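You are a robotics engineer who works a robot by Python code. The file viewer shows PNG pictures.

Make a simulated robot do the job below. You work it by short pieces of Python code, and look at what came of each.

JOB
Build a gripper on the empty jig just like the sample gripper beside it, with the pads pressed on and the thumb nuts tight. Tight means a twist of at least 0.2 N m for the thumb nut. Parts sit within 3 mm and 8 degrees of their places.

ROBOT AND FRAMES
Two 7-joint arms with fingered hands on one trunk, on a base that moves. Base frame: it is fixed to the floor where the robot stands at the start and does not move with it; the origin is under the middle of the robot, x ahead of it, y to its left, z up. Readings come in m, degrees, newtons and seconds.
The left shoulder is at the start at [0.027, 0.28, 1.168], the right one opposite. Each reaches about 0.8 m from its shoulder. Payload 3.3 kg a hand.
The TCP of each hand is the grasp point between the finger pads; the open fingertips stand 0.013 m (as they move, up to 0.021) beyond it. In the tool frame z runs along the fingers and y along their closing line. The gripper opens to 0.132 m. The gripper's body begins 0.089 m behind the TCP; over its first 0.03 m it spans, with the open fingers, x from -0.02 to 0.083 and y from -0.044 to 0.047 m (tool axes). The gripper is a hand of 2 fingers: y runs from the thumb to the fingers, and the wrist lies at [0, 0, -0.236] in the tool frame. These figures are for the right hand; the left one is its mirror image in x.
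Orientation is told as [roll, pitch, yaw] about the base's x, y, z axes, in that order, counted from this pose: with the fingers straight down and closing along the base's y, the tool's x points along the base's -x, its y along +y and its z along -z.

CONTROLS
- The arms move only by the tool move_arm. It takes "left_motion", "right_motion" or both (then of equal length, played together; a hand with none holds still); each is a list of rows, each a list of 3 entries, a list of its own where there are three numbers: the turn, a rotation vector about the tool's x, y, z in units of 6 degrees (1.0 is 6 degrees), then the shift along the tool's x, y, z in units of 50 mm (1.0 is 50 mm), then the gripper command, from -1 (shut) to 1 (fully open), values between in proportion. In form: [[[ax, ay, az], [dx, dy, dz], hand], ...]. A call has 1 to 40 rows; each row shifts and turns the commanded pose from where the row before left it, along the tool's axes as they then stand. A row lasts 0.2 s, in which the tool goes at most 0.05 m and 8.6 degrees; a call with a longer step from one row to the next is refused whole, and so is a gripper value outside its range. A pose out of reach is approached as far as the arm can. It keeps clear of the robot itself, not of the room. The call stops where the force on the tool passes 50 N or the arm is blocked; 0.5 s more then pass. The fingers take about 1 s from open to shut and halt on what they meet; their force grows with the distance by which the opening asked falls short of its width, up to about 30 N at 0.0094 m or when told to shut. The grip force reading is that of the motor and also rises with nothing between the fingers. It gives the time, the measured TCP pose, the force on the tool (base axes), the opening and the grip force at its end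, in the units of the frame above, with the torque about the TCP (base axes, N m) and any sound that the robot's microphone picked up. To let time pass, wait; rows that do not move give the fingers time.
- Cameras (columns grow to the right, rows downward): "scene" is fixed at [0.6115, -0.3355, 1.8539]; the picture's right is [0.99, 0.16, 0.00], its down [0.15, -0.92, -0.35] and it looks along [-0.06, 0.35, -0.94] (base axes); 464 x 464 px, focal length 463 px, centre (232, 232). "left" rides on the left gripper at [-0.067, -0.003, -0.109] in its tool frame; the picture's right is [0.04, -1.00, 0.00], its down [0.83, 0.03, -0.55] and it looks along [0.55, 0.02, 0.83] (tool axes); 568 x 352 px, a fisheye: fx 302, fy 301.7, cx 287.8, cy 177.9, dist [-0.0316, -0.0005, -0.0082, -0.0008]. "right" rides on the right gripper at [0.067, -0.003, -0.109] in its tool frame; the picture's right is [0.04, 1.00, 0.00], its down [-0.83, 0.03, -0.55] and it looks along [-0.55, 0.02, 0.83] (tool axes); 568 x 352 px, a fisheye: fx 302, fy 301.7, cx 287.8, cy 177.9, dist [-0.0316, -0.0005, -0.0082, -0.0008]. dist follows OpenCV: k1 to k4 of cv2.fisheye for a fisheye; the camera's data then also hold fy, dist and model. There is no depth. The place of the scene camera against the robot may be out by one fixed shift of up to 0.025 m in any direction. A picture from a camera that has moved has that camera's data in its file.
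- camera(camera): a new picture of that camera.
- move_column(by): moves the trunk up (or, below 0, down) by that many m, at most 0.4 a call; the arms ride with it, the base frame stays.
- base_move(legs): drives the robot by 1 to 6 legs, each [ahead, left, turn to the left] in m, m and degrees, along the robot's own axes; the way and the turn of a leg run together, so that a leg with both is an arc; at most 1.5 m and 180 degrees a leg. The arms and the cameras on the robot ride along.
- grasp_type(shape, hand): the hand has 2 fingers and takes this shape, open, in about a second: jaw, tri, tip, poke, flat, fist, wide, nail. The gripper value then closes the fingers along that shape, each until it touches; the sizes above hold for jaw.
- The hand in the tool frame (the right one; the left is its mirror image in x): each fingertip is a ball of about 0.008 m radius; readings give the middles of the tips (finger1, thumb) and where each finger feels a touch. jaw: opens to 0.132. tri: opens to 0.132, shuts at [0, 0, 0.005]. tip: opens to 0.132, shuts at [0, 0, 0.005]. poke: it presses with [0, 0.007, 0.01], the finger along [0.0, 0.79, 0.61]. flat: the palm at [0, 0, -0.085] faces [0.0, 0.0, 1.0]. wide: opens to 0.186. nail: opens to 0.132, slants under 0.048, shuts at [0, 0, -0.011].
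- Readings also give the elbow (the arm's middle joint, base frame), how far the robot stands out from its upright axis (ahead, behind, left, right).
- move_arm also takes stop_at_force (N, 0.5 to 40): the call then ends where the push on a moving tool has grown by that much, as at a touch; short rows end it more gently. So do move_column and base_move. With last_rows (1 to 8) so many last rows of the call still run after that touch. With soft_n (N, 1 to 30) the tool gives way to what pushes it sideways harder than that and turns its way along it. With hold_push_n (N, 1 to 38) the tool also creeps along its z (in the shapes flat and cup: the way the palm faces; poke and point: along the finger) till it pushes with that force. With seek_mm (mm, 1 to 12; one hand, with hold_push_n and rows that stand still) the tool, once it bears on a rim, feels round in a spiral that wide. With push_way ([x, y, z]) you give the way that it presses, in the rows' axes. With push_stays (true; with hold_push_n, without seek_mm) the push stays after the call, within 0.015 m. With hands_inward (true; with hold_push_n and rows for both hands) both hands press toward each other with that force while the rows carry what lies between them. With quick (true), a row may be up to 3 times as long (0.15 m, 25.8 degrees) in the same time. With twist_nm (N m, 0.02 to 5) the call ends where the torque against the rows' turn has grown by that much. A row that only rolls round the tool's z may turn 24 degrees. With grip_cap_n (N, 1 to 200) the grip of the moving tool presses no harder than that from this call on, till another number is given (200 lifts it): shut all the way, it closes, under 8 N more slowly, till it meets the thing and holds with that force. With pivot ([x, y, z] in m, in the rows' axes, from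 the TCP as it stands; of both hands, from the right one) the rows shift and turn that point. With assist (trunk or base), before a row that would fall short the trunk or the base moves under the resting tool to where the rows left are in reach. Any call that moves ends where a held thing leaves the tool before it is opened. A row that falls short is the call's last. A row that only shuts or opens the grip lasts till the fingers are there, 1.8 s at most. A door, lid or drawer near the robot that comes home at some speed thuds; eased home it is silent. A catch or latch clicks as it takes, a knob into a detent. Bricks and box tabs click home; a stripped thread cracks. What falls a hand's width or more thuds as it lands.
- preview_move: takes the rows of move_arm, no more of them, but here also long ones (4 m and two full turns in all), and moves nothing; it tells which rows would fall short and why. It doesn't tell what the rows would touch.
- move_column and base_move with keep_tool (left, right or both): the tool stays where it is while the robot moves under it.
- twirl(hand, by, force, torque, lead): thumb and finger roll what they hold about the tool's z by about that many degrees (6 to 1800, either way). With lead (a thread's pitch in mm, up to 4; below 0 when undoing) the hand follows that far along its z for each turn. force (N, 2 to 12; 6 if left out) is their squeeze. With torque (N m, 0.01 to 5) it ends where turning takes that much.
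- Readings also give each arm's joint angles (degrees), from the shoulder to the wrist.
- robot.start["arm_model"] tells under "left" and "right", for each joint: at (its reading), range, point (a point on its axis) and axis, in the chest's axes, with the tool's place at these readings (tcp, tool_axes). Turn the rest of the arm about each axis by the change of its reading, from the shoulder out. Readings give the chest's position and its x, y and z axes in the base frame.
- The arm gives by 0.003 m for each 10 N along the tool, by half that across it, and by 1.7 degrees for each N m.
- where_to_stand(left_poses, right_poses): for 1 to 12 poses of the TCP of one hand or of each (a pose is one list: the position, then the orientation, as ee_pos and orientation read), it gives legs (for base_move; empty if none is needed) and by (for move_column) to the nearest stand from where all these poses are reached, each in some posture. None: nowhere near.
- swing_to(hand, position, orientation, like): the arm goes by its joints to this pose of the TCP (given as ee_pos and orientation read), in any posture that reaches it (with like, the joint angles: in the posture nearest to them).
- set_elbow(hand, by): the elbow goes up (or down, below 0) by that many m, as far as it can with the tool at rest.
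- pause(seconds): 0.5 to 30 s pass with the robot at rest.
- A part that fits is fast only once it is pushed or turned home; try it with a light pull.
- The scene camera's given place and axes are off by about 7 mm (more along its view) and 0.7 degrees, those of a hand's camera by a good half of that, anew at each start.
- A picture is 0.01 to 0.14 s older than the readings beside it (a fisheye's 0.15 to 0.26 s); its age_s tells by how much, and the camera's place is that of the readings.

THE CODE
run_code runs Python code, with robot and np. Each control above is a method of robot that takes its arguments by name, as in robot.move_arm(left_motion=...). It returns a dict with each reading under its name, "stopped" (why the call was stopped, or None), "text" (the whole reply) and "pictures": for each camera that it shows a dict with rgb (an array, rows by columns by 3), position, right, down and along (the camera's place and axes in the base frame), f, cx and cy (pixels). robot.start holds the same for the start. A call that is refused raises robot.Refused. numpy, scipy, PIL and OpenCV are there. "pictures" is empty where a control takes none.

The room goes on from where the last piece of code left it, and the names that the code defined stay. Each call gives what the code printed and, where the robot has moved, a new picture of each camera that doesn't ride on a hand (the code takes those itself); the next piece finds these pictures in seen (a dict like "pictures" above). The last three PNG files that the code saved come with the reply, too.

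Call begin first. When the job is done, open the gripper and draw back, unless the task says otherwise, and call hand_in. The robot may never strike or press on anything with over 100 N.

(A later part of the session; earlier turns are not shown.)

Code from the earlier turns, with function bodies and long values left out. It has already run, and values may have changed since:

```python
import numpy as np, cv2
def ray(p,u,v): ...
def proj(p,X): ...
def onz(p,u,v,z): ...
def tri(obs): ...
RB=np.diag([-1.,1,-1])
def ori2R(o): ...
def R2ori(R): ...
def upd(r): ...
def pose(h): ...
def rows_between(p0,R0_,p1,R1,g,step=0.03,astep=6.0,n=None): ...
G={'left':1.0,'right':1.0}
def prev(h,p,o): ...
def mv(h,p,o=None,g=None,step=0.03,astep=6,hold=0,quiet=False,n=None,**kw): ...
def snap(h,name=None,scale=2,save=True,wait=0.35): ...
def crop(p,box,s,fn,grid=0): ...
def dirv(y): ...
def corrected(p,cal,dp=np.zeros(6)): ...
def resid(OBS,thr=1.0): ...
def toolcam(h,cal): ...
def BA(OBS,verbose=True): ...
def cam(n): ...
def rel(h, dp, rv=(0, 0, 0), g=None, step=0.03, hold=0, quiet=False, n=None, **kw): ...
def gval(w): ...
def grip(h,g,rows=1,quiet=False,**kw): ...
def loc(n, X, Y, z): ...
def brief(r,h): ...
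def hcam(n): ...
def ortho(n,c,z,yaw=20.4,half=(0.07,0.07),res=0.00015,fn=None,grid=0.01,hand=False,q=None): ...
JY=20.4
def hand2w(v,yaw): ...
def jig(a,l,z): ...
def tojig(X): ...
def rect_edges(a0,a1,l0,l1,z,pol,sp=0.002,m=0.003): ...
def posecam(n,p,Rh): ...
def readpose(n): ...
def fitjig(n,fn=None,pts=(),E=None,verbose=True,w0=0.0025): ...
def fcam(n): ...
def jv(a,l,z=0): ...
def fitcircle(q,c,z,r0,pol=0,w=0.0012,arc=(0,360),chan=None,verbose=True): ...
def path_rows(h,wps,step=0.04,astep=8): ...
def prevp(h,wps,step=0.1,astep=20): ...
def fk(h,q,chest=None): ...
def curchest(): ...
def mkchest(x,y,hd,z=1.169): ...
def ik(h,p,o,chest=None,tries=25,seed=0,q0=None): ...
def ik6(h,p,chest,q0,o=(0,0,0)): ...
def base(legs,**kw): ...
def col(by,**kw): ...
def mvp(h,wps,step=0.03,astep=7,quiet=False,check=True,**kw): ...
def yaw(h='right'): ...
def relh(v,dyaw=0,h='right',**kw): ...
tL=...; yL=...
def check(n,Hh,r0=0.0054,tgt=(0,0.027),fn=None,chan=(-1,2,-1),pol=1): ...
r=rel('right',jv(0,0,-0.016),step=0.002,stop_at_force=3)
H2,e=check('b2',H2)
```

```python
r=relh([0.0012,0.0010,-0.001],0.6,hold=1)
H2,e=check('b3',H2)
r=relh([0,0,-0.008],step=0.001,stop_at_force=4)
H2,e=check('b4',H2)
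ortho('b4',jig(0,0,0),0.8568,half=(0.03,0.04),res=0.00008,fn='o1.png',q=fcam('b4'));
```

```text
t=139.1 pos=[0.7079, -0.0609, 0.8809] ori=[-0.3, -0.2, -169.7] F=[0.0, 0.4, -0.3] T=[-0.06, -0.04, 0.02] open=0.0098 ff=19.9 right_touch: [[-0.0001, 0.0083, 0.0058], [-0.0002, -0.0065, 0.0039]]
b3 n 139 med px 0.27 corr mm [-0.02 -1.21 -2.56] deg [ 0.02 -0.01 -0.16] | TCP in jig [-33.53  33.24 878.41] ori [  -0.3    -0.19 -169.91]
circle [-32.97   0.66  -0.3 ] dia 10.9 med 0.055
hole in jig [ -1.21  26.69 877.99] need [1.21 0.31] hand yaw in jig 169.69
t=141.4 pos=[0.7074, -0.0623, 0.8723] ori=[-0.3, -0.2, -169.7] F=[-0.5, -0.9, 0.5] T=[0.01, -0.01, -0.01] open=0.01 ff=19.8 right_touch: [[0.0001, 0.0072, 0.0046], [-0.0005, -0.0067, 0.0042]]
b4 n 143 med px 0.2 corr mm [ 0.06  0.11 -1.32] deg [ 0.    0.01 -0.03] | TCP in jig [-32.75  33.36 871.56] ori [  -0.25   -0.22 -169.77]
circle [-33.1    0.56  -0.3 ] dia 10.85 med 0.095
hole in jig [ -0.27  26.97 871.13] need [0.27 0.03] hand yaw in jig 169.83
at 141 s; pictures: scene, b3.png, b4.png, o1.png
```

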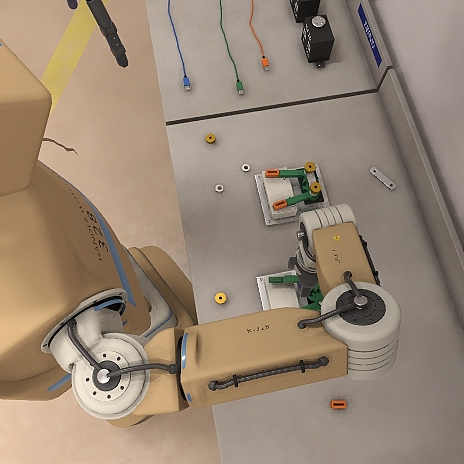

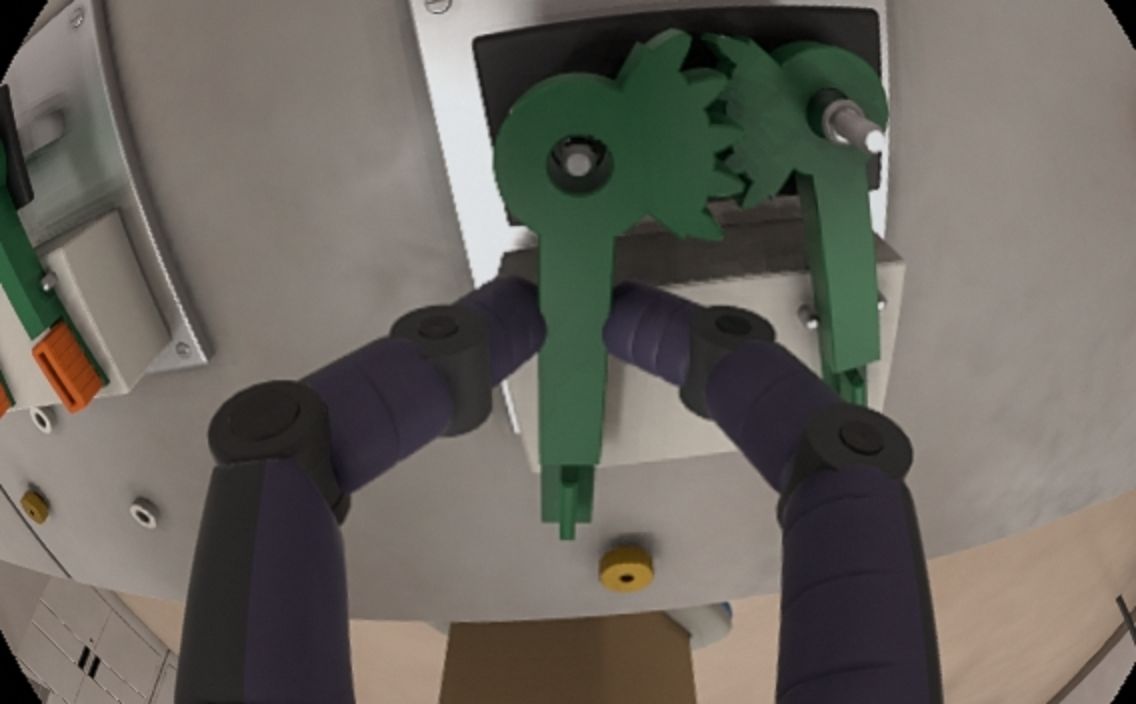

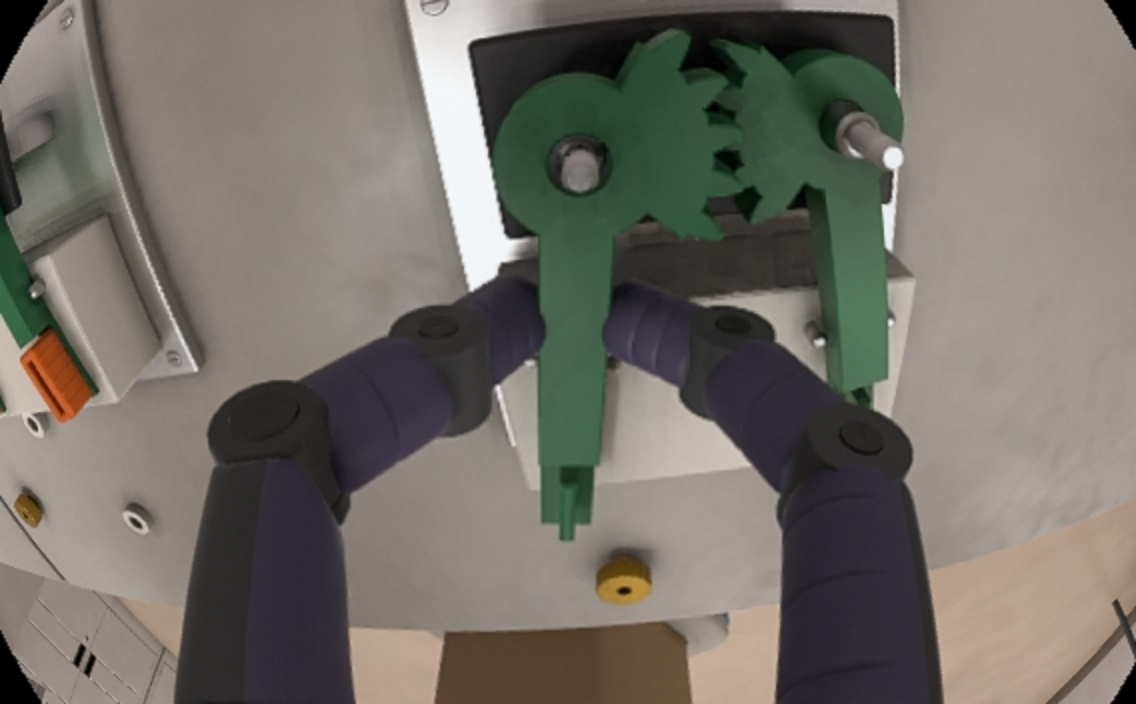

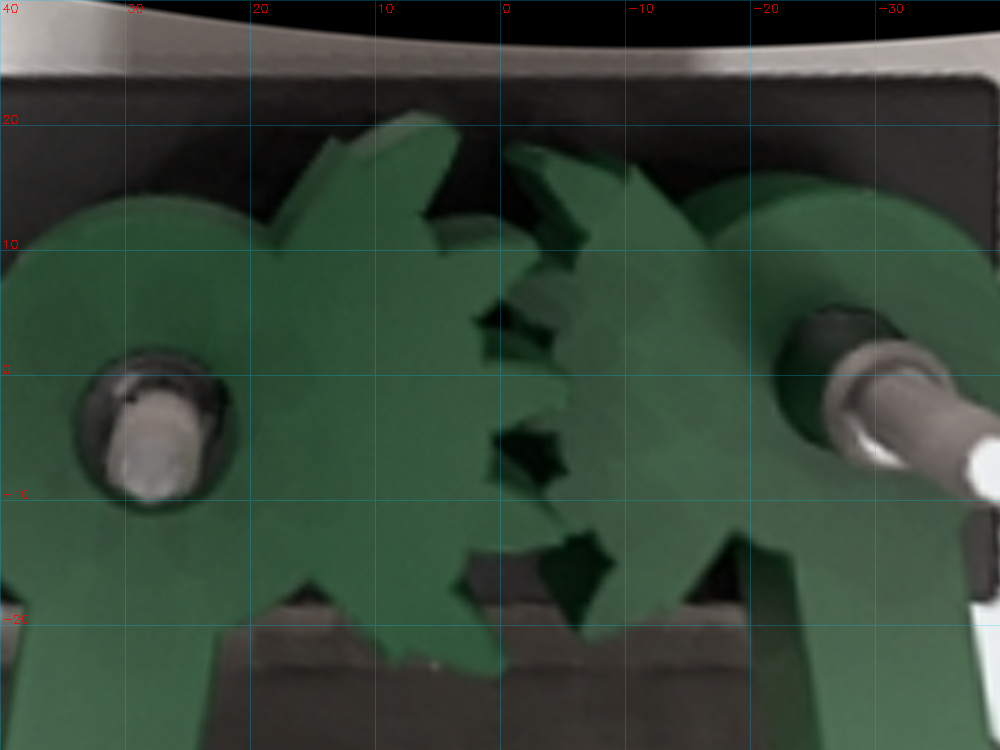

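```python
r=relh([0,0,-0.017],step=0.001,stop_at_force=4)
H2,e=check('b5',H2)
ortho('b5',jig(-0.04,0,0),0.8568,half=(0.065,0.06),res=0.00012,fn='o1.png',q=fcam('b5'));
```

```text
t=145.8 pos=[0.7082, -0.0612, 0.8578] ori=[-0.2, -0.2, -169.7] F=[0.3, 1.4, 0.9] T=[-0.06, -0.01, 0.02] open=0.0103 ff=20.1 stopped in row 18 (right hand): the force on the tool changed by as much as was asked; the commanded pose now lies on the row's line, as far along as the tool got|right_touch: [[0.0, 0.0081, 0.0043], [0.0001, -0.0054, 0.0043]]
b5 n 157 med px 0.22 corr mm [-1.26  0.18 -1.41] deg [-0.01 -0.01 -0.05] | TCP in jig [-32.89  33.66 856.43] ori [  -0.23   -0.18 -169.79]
circle [-32.7    0.72  -0.3 ] dia 11.7 med 0.225
hole in jig [ -0.84  27.17 856.02] need [ 0.84 -0.17] hand yaw in jig 169.81
at 146 s; pictures: scene, b5.png, o1.png
```

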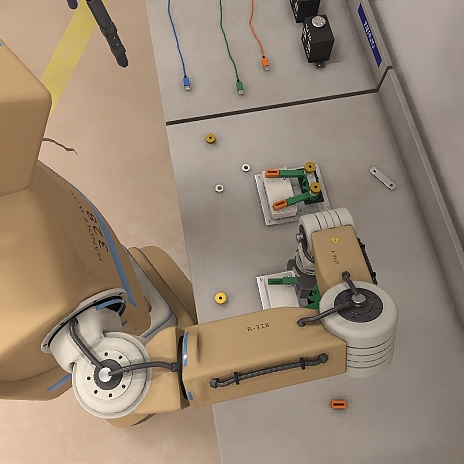

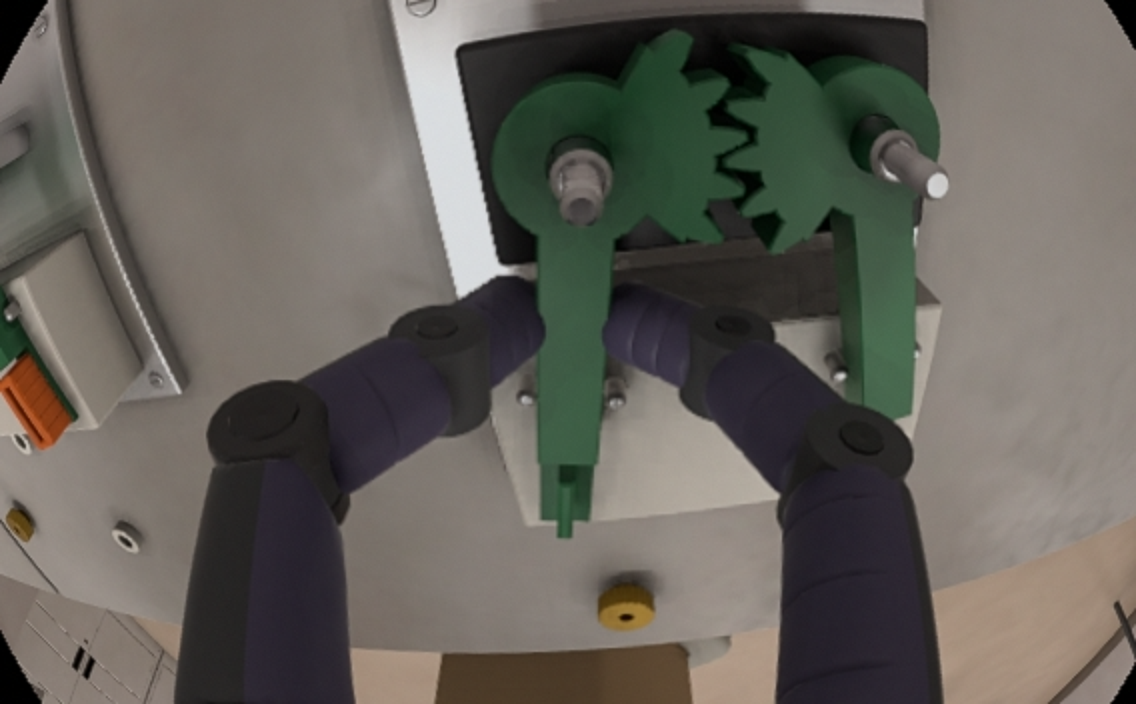

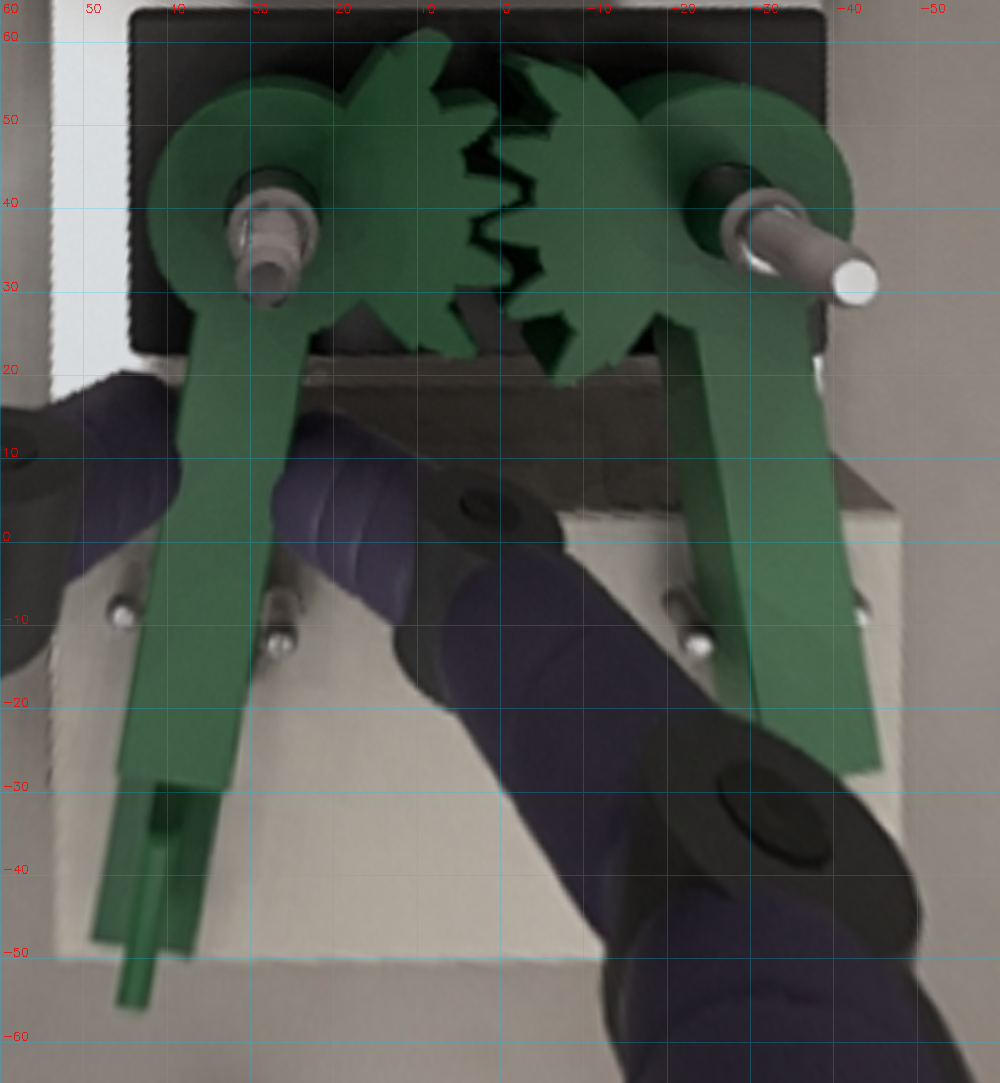

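```python
r=grip('right',gval(0.025),rows=4)
r=rel('right',[0,0,0.065],step=0.008)
snap('right','b6'); fitjig('b6')
KEY={'stL':jig(0,0.027,0.865),'stRup':jig(0,-0.027,0.92),'stR':jig(0,-0.027,0.865),'padpl':jig(-0.085,-0.04,0.86),'padB':[0.875,-0.05,0.815],'padA':[0.82,-0.305,0.815],'w1':[0.49,0.149,0.805],'w2':[0.546,0.216,0.805],'w2up':[0.546,0.216,0.92],'n1':[0.54,-0.124,0.815],'n2':[0.44,0.295,0.815]}
print(list(KEY))
for z in (1.17,1.22,1.27):
  for hd in (48,58,68,78):
    ch=mkchest(0.238,-0.160,hd,z)
    print(z,hd,[round(ik6('right',np.array(v),ch,np.array([110,40,-125,80,-70,30,0.]))[0]) for v in KEY.values()])
```

```text
t=147.3 pos=[0.7083, -0.0614, 0.8574] ori=[-0.3, -0.2, -169.7] F=[-0.2, 0.8, 0.2] T=[-0.02, -0.01, 0.02] open=0.0263 ff=0.0 right_mean force: [0.18, 0.08, 0.59]
[[0.0002, 0.0216, 0.0045], [-0.0002, -0.0207, 0.0046]]
t=149.7 pos=[0.7073, -0.0623, 0.9241] ori=[-0.3, -0.2, -169.7] F=[-0.7, 0.4, -0.1] T=[-0.02, 0.04, -0.03] open=0.0263 ff=0.0 
b6 n 148 med px 0.23 corr mm [-0.36 -0.3  -1.42] deg [-0.01  0.02 -0.  ] | TCP in jig [-33.38  32.83 921.5 ] ori [  -0.25   -0.19 -169.8 ]
['stL', 'stRup', 'stR', 'padpl', 'padB', 'padA', 'w1', 'w2', 'w2up', 'n1', 'n2']
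1.17 48 [20, 15, 18, 16, 18, 11, 1, -1, -1, 4, -1]
1.17 58 [16, 9, 13, 4, 19, 26, 16, 4, 6, -1, -1]
1.17 68 [9, -1, 0, -1, 15, 27, 25, 23, 21, -1, -1]
1.17 78 [-1, -1, 8, -1, 17, 18, 24, 23, 21, -1, 13]
1.22 48 [22, 18, 20, 20, 20, 20, -1, -1, -1, 11, -1]
1.22 58 [19, 12, 17, 9, 23, 26, 15, 1, 6, 2, -1]
1.22 68 [14, 0, 9, 0, 22, 32, 25, 23, 22, -1, -1]
1.22 78 [14, 8, 13, -1, 20, 20, 25, 25, 22, -1, 10]
1.27 48 [24, 20, 23, 23, 6, 29, 1, -1, -1, 20, -1]
1.27 58 [23, 16, 22, 16, 27, 36, 13, -1, 5, 12, -1]
1.27 68 [21, 8, 19, 8, 28, 29, 25, 21, 22, 5, -1]
1.27 78 [18, 12, 19, 3, 31, 15, 26, 26, 23, 0, 3]
at 150 s; pictures: scene, b6.png
```

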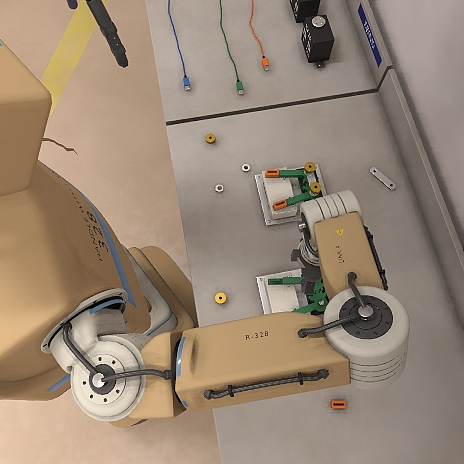

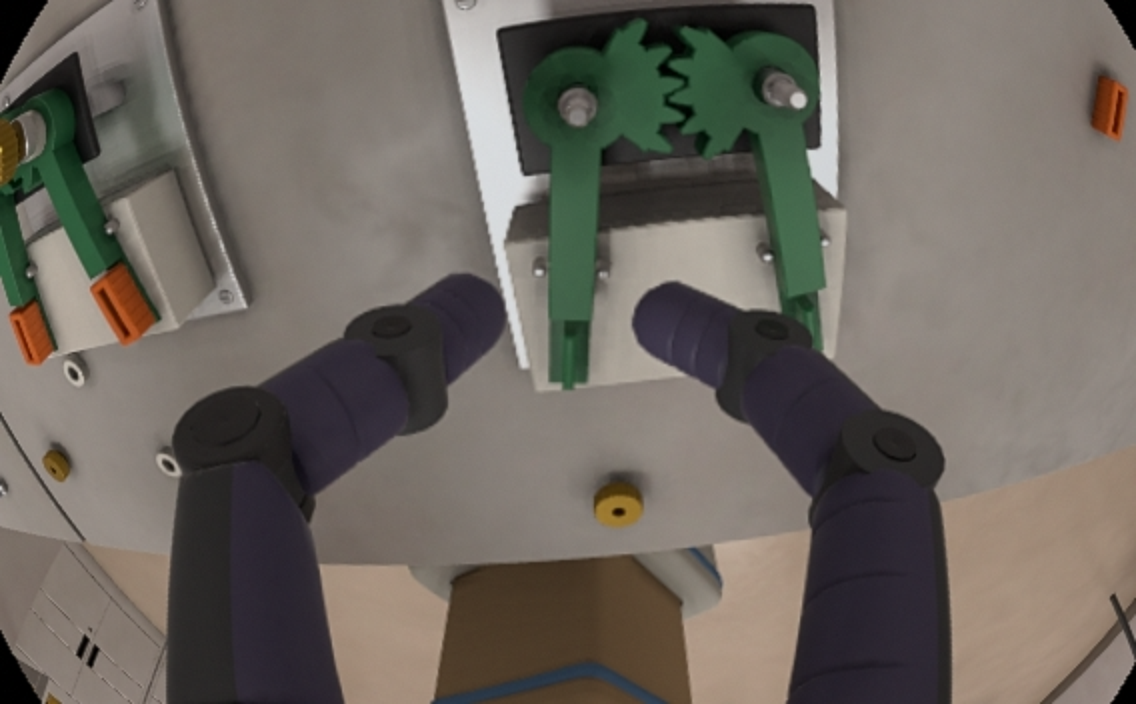

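```python
r=mvp('right',[([0.70,-0.06,0.945],[0,0,110])])
base([[0,0,17.5]])
r=upd(robot.grasp_type(shape='nail',hand='right')); brief(r,'right'); print(r['right_fingertips'])
G['right']=1.0
r=mvp('right',[([0.49,0.149,0.93],[0,0,110])])
r=grip('right',gval(0.028),rows=4)
r=mvp('right',[([0.49,0.149,0.85],[0,0,110])])
snap('right','w1a')
```

```text
t=152.6 pos=[0.6997, -0.0599, 0.9438] ori=[0.2, -0.1, 109.9] F=[-0.9, -0.6, -0.3] T=[0.01, 0.01, -0.03] open=0.0263 ff=0.1 
[101.8, 37.0, -112.2, 104.4, -72.8, 4.7, 4.5]
base [0.2397, -0.1606, 65.3] chest [0.2409, -0.1531, 1.2699] R [0.6484, 0.0748, 0.9432] [0.1, 0.1, 127.6] [101.8, 36.9, -112.2, 104.4, -72.9, 4.8, 4.4] stopped None
t=154.7 pos=[0.6492, 0.074, 0.942] ori=[0.1, 0.0, 127.6] F=[0.1, -0.3, -0.2] T=[-0.03, 0.03, 0.05] open=0.1247 ff=0.0 
[[-0.0003, 0.0726, 0.0057], [0.001, -0.074, 0.0055]]
t=157.2 pos=[0.4901, 0.1509, 0.9323] ori=[0.0, 0.0, 110.0] F=[-0.2, -1.2, -0.1] T=[0.02, 0.03, 0.0] open=0.132 ff=0.1 
[98.8, 5.4, -110.5, 88.8, -70.4, 8.4, 38.8]
t=160.0 pos=[0.4902, 0.1508, 0.9323] ori=[0.0, 0.2, 110.3] F=[-0.9, 0.4, -0.2] T=[0.02, 0.01, 0.02] open=0.0297 ff=0.0 right_mean force: [0.09, -0.04, -0.01]
[[0.0002, 0.0225, -0.0105], [0.0001, -0.0232, -0.011]]
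t=161.1 pos=[0.4891, 0.1491, 0.8488] ori=[0.0, 0.0, 109.7] F=[-0.2, 0.1, 0.5] T=[0.02, 0.01, 0.0] open=0.0297 ff=0.1 
[89.5, 2.5, -117.6, 81.6, -62.3, 2.5, 35.9]
at 161 s; pictures: scene, w1a.png
```

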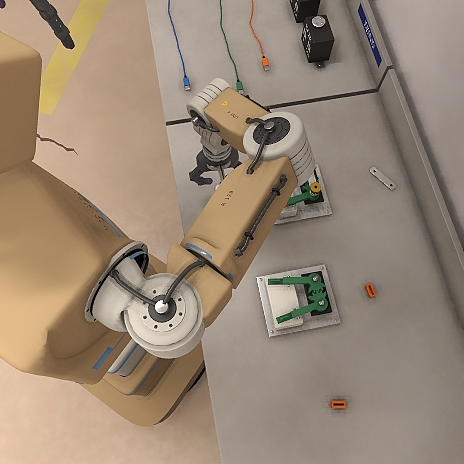

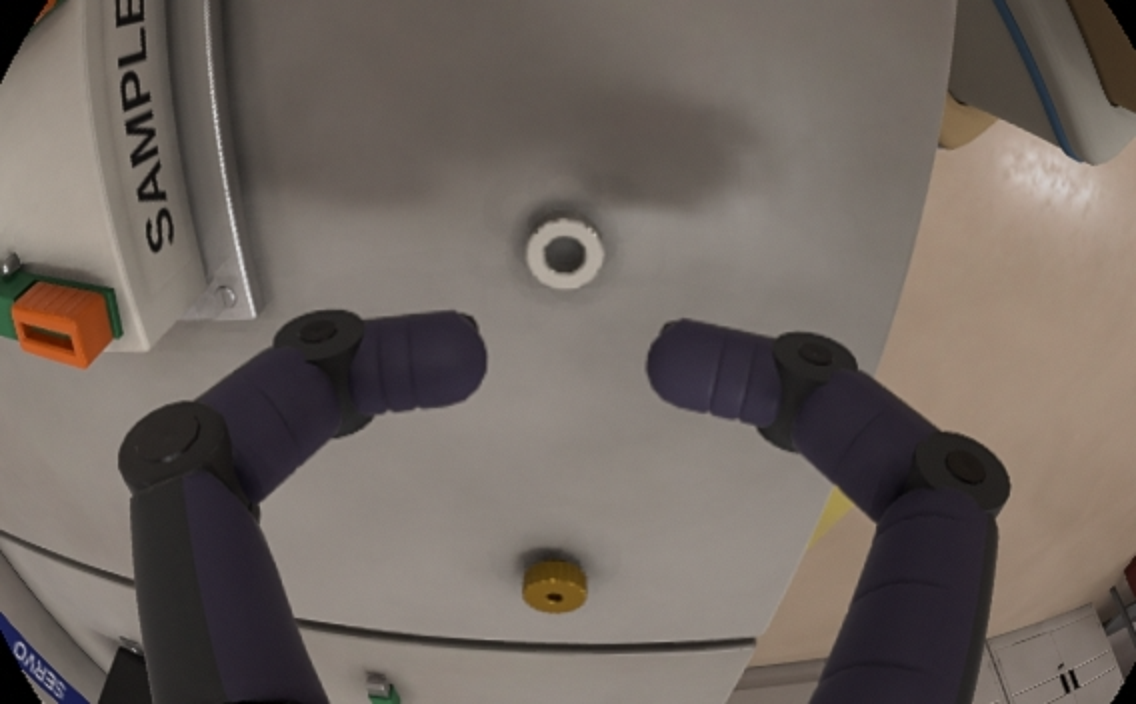

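```python
def hloc(n,X,Y,z): return onz(hcam(n),X/2-.25,Y/2-.25,z)
zt=0.8075-pose('right')[0][2]
c=hloc('w1a',565,254,zt); c,rr=fitcircle(hcam('w1a'),c,zt,0.0098,pol=-1); fitcircle(hcam('w1a'),c,zt,0.0054,pol=1)
r=relh([c[0],c[1]+0.0003,-0.033],step=0.008,hold=1)
snap('right','w1b')
zt=0.8075-pose('right')[0][2]
c,rr=fitcircle(hcam('w1b'),[0,0],zt,0.0098,pol=-1,w=0.002); fitcircle(hcam('w1b'),c,zt,0.0054,pol=1)
ortho('w1b',[0,0],zt,yaw=0,hand=True,half=(0.025,0.04),res=0.00008,grid=0.005,fn='o1.png');
```

```text
circle [  2.75  -1.62 -41.3 ] dia 19.7 med 0.102
circle [  2.64  -1.57 -41.3 ] dia 10.66 med 0.092
t=162.5 pos=[0.4905, 0.1524, 0.8151] ori=[-0.1, -0.1, 109.7] F=[-0.5, 0.1, 0.2] T=[-0.05, -0.03, 0.01] open=0.0297 ff=0.0 
circle [-0.41  0.89 -7.6 ] dia 19.92 med 0.076
circle [-0.46  0.83 -7.6 ] dia 10.81 med 0.093
at 162 s; pictures: scene, w1b.png, o1.png
```

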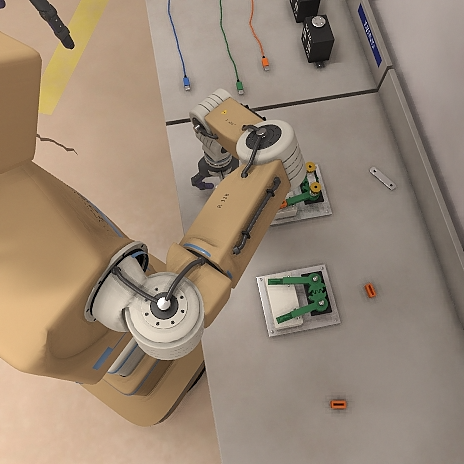

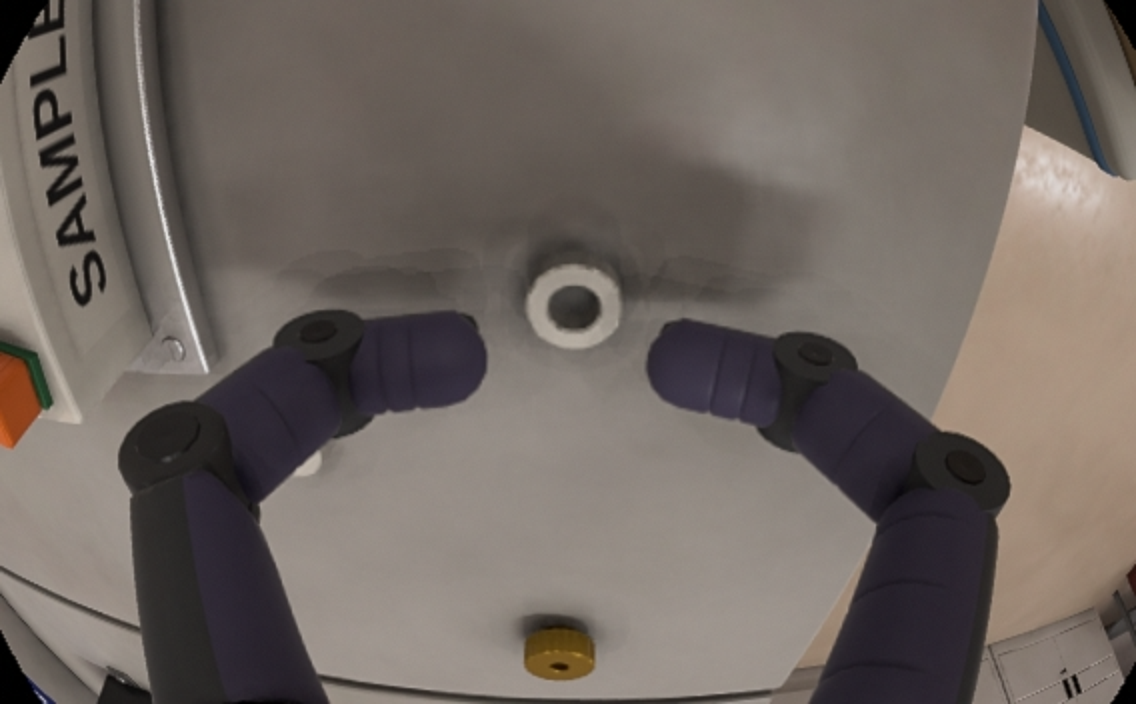

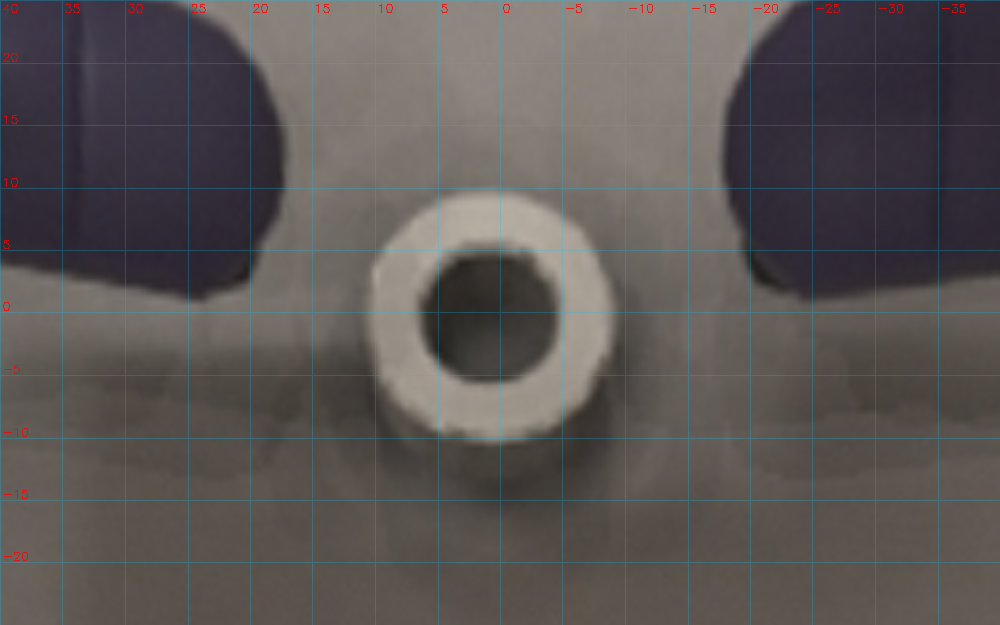

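```python
r=relh([-0.0003,0.0008,-0.008],step=0.004)
r=relh([0,0,-0.014],step=0.001,stop_at_force=2); print(r['right_fingertips'])
snap('right','w1c')
zt=0.8080-pose('right')[0][2]
c,rr=fitcircle(hcam('w1c'),[0,0],zt,0.0054,pol=1,w=0.002)
```

```text
t=163.5 pos=[0.4898, 0.1525, 0.8083] ori=[-0.1, -0.1, 109.7] F=[-0.8, 1.1, 0.2] T=[0.0, -0.01, 0.01] open=0.0297 ff=0.0 
t=166.9 pos=[0.4886, 0.1518, 0.7968] ori=[-0.1, -0.1, 109.7] F=[0.2, 0.6, 0.2] T=[-0.01, 0.03, 0.01] open=0.0297 ff=0.0 stopped in row 15 (right hand): the force on the tool changed by as much as was asked; the commanded pose now lies on the row's line, as far along as the tool got|right_touch: [[0.0012, 0.0169, -0.0025], -]
[[0.0002, 0.0225, -0.0105], [-0.0002, -0.0234, -0.0117]]
circle [-0.25 -0.38 11.2 ] dia 10.64 med 0.071
at 167 s; pictures: scene, w1c.png
```

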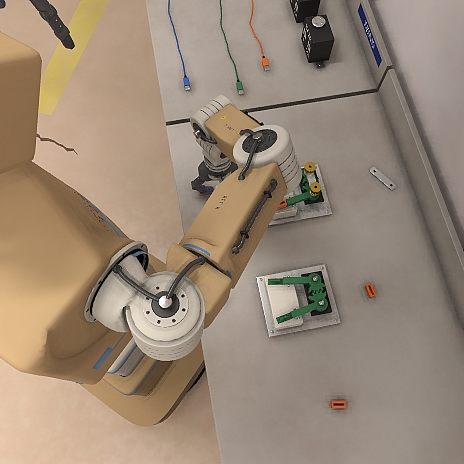

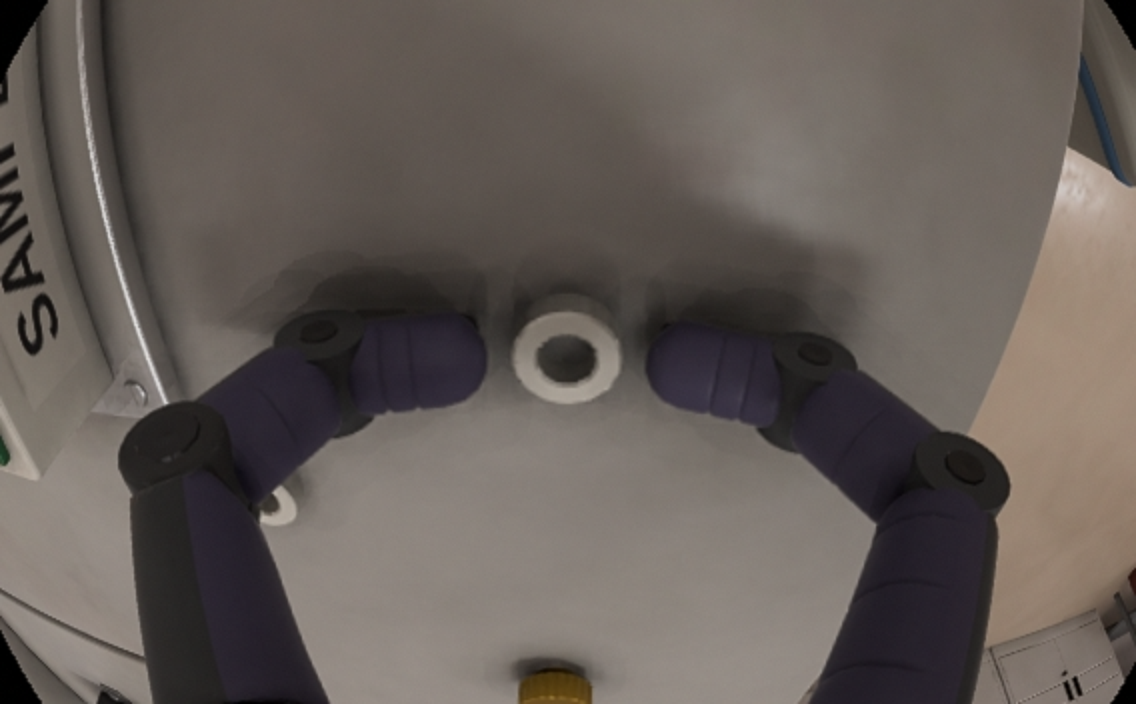

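```python
r=grip('right',G['right'],rows=3,hold_push_n=3)
r=grip('right',-1,rows=6,hold_push_n=3,grip_cap_n=5)
snap('right','w1d')
r=rel('right',[0,0,0.032],step=0.008,hold=2); print(r['right_fingertips'])
snap('right','w1e')
ortho('w1e',[0,0],0.010,yaw=0,hand=True,half=(0.025,0.04),res=0.00008,grid=0.005,fn='o1.png');
```

```text
t=167.9 pos=[0.4888, 0.1516, 0.7964] ori=[-0.1, -0.1, 109.7] F=[1.1, 0.1, 2.0] T=[0.01, 0.02, 0.02] open=0.0285 ff=0.3 right_mean force: [-0.02, 0.15, 1.62]|right_touch: [[0.0017, 0.0176, -0.0028], [0.0001, -0.0231, -0.0022]]
[[0.0002, 0.0225, -0.0105], [-0.0002, -0.0234, -0.0117]]
t=169.4 pos=[0.4892, 0.1516, 0.795] ori=[-0.1, -0.1, 109.7] F=[-0.6, -1.2, 4.7] T=[0.01, 0.01, 0.04] open=0.0171 ff=5.5 right_mean force: [-0.21, 0.23, 2.1]|right_touch: [[-0.0003, 0.012, -0.0082], [0.0009, -0.013, -0.0081]]
[[-0.0001, 0.0141, -0.0124], [-0.0001, -0.0169, -0.0123]]
t=171.1 pos=[0.4906, 0.1508, 0.8272] ori=[-0.1, -0.1, 109.7] F=[-0.4, -1.1, -0.2] T=[-0.01, -0.02, 0.0] open=0.0163 ff=4.8 right_mean force: [-0.01, -0.07, -0.1]|right_touch: [[-0.0012, 0.0089, -0.01], [0.0005, -0.011, -0.0114]]
[[0.0002, 0.0143, -0.0111], [-0.0001, -0.0169, -0.0123]]
at 171 s; pictures: scene, w1d.png, w1e.png, o1.png
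```

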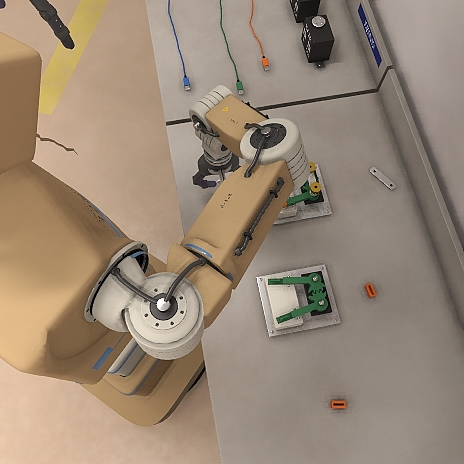

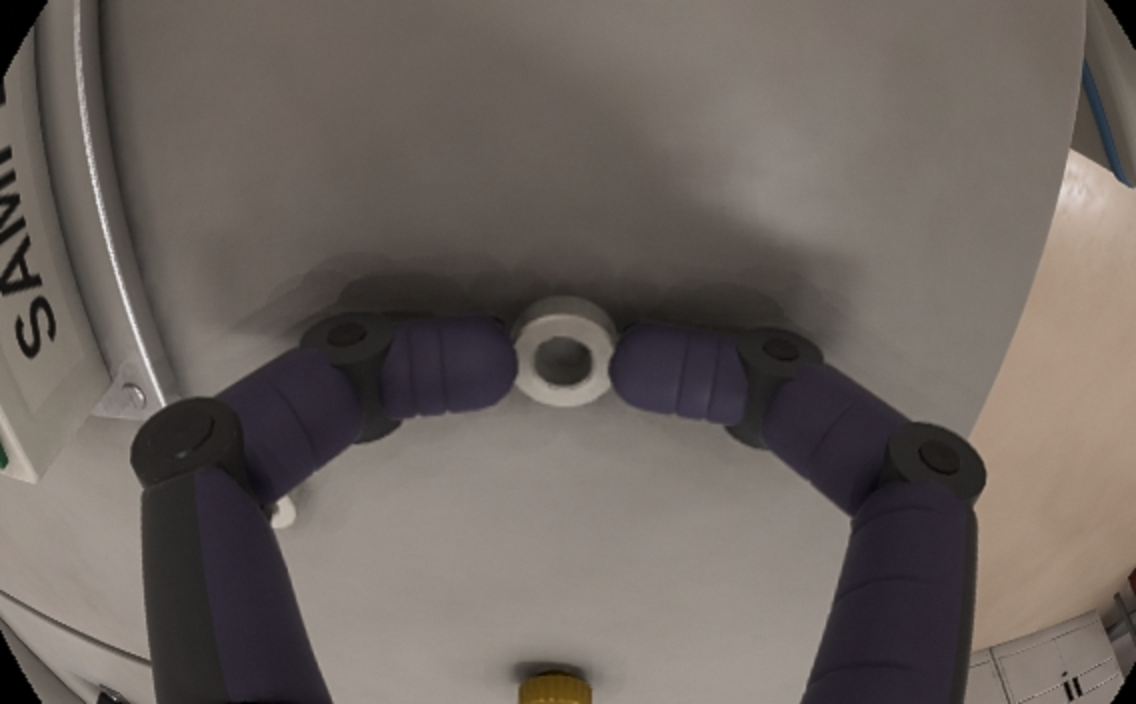

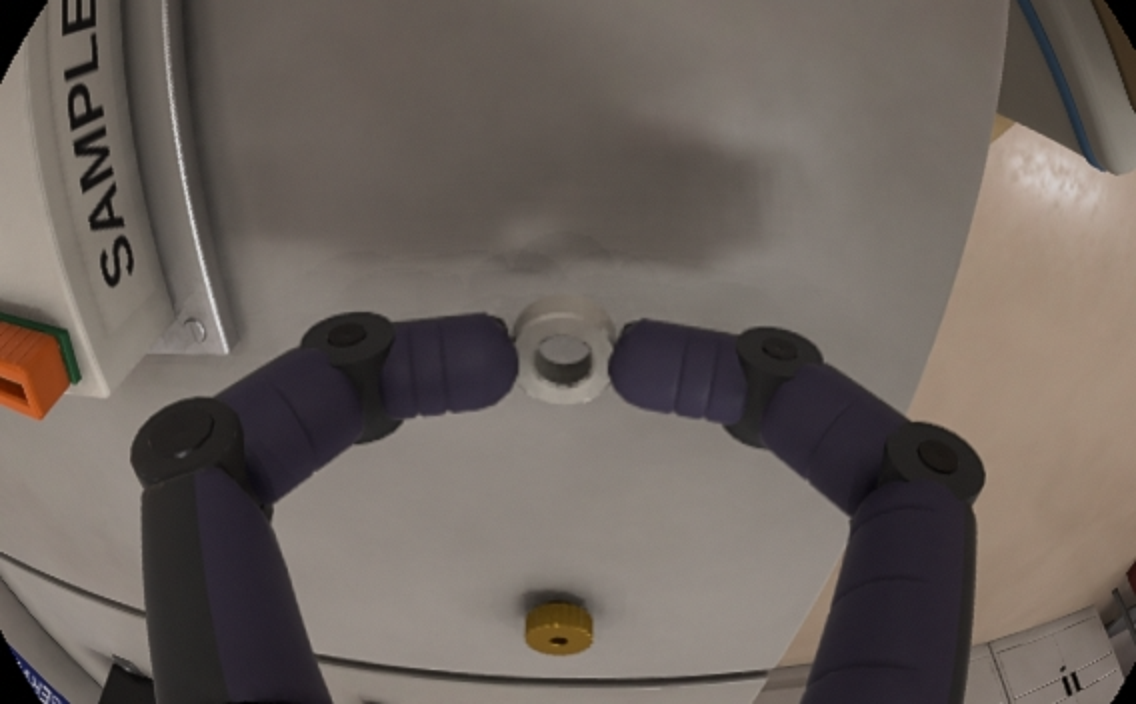

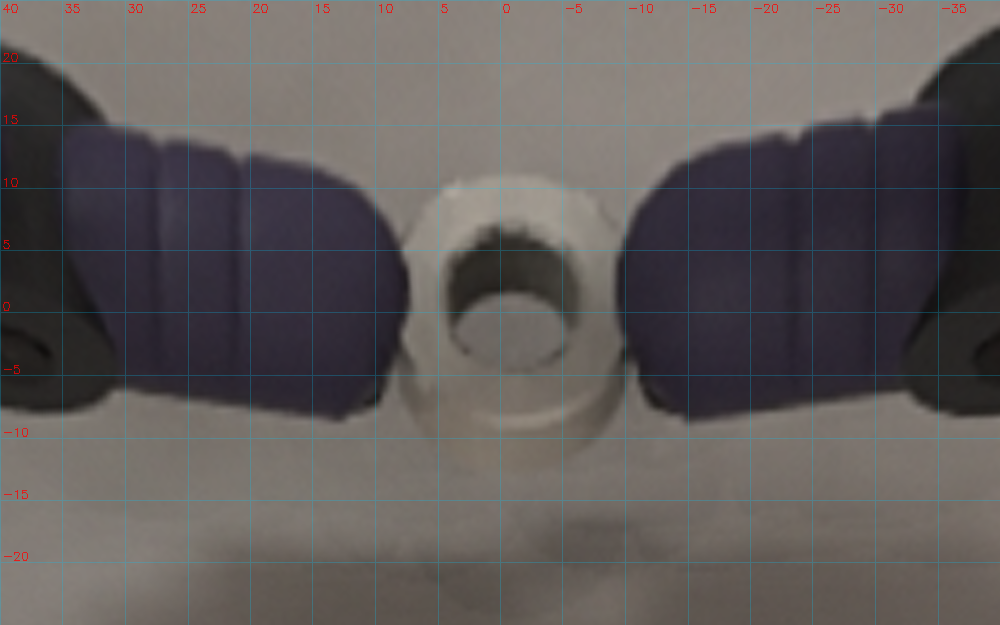

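```python
Hs=np.array([0.0004,-0.001,0.0113]); ys=JY+90
t=jig(0,-0.027,0.89)-hand2w([Hs[0],Hs[1],0],ys)
r=mvp('right',[([0.49,0.15,0.92],[0,0,ys]),([0.62,0.0,0.92],[0,0,ys]),([t[0],t[1],0.915],[0,0,ys]),([t[0],t[1],0.886],[0,0,ys])],step=0.02)
Hs,e=check('s1',Hs,tgt=(0,-0.027),chan=None,fn='o1.png')
ortho('s1',[0,0],Hs[2],yaw=0,hand=True,half=(0.025,0.04),res=0.00008,grid=0.005,fn='o2.png');
```

```text
t=177.4 pos=[0.7567, -0.1056, 0.8873] ori=[0.0, 0.2, 110.5] F=[0.6, -0.4, 0.0] T=[0.0, 0.02, 0.0] open=0.0134 ff=5.0 right_touch: [[0.0009, 0.0078, -0.0042], [0.0, -0.0118, -0.0027]]
[102.5, 76.6, -124.4, 118.3, -68.5, -8.3, -5.8]
s1 n 130 med px 0.29 corr mm [-0.65 -0.23 -1.83] deg [ 0.01 -0.05  0.12] | TCP in jig [ -2.86 -24.45 884.3 ] ori [ -0.02   0.13 110.61]
circle [ 0.37 -0.91 11.3 ] dia 11.48 med 0.247
hole in jig [ -1.95 -24.05 895.6 ] need [ 1.95 -2.95] hand yaw in jig 90.21
at 177 s; pictures: scene, s1.png, o1.png, o2.png
```

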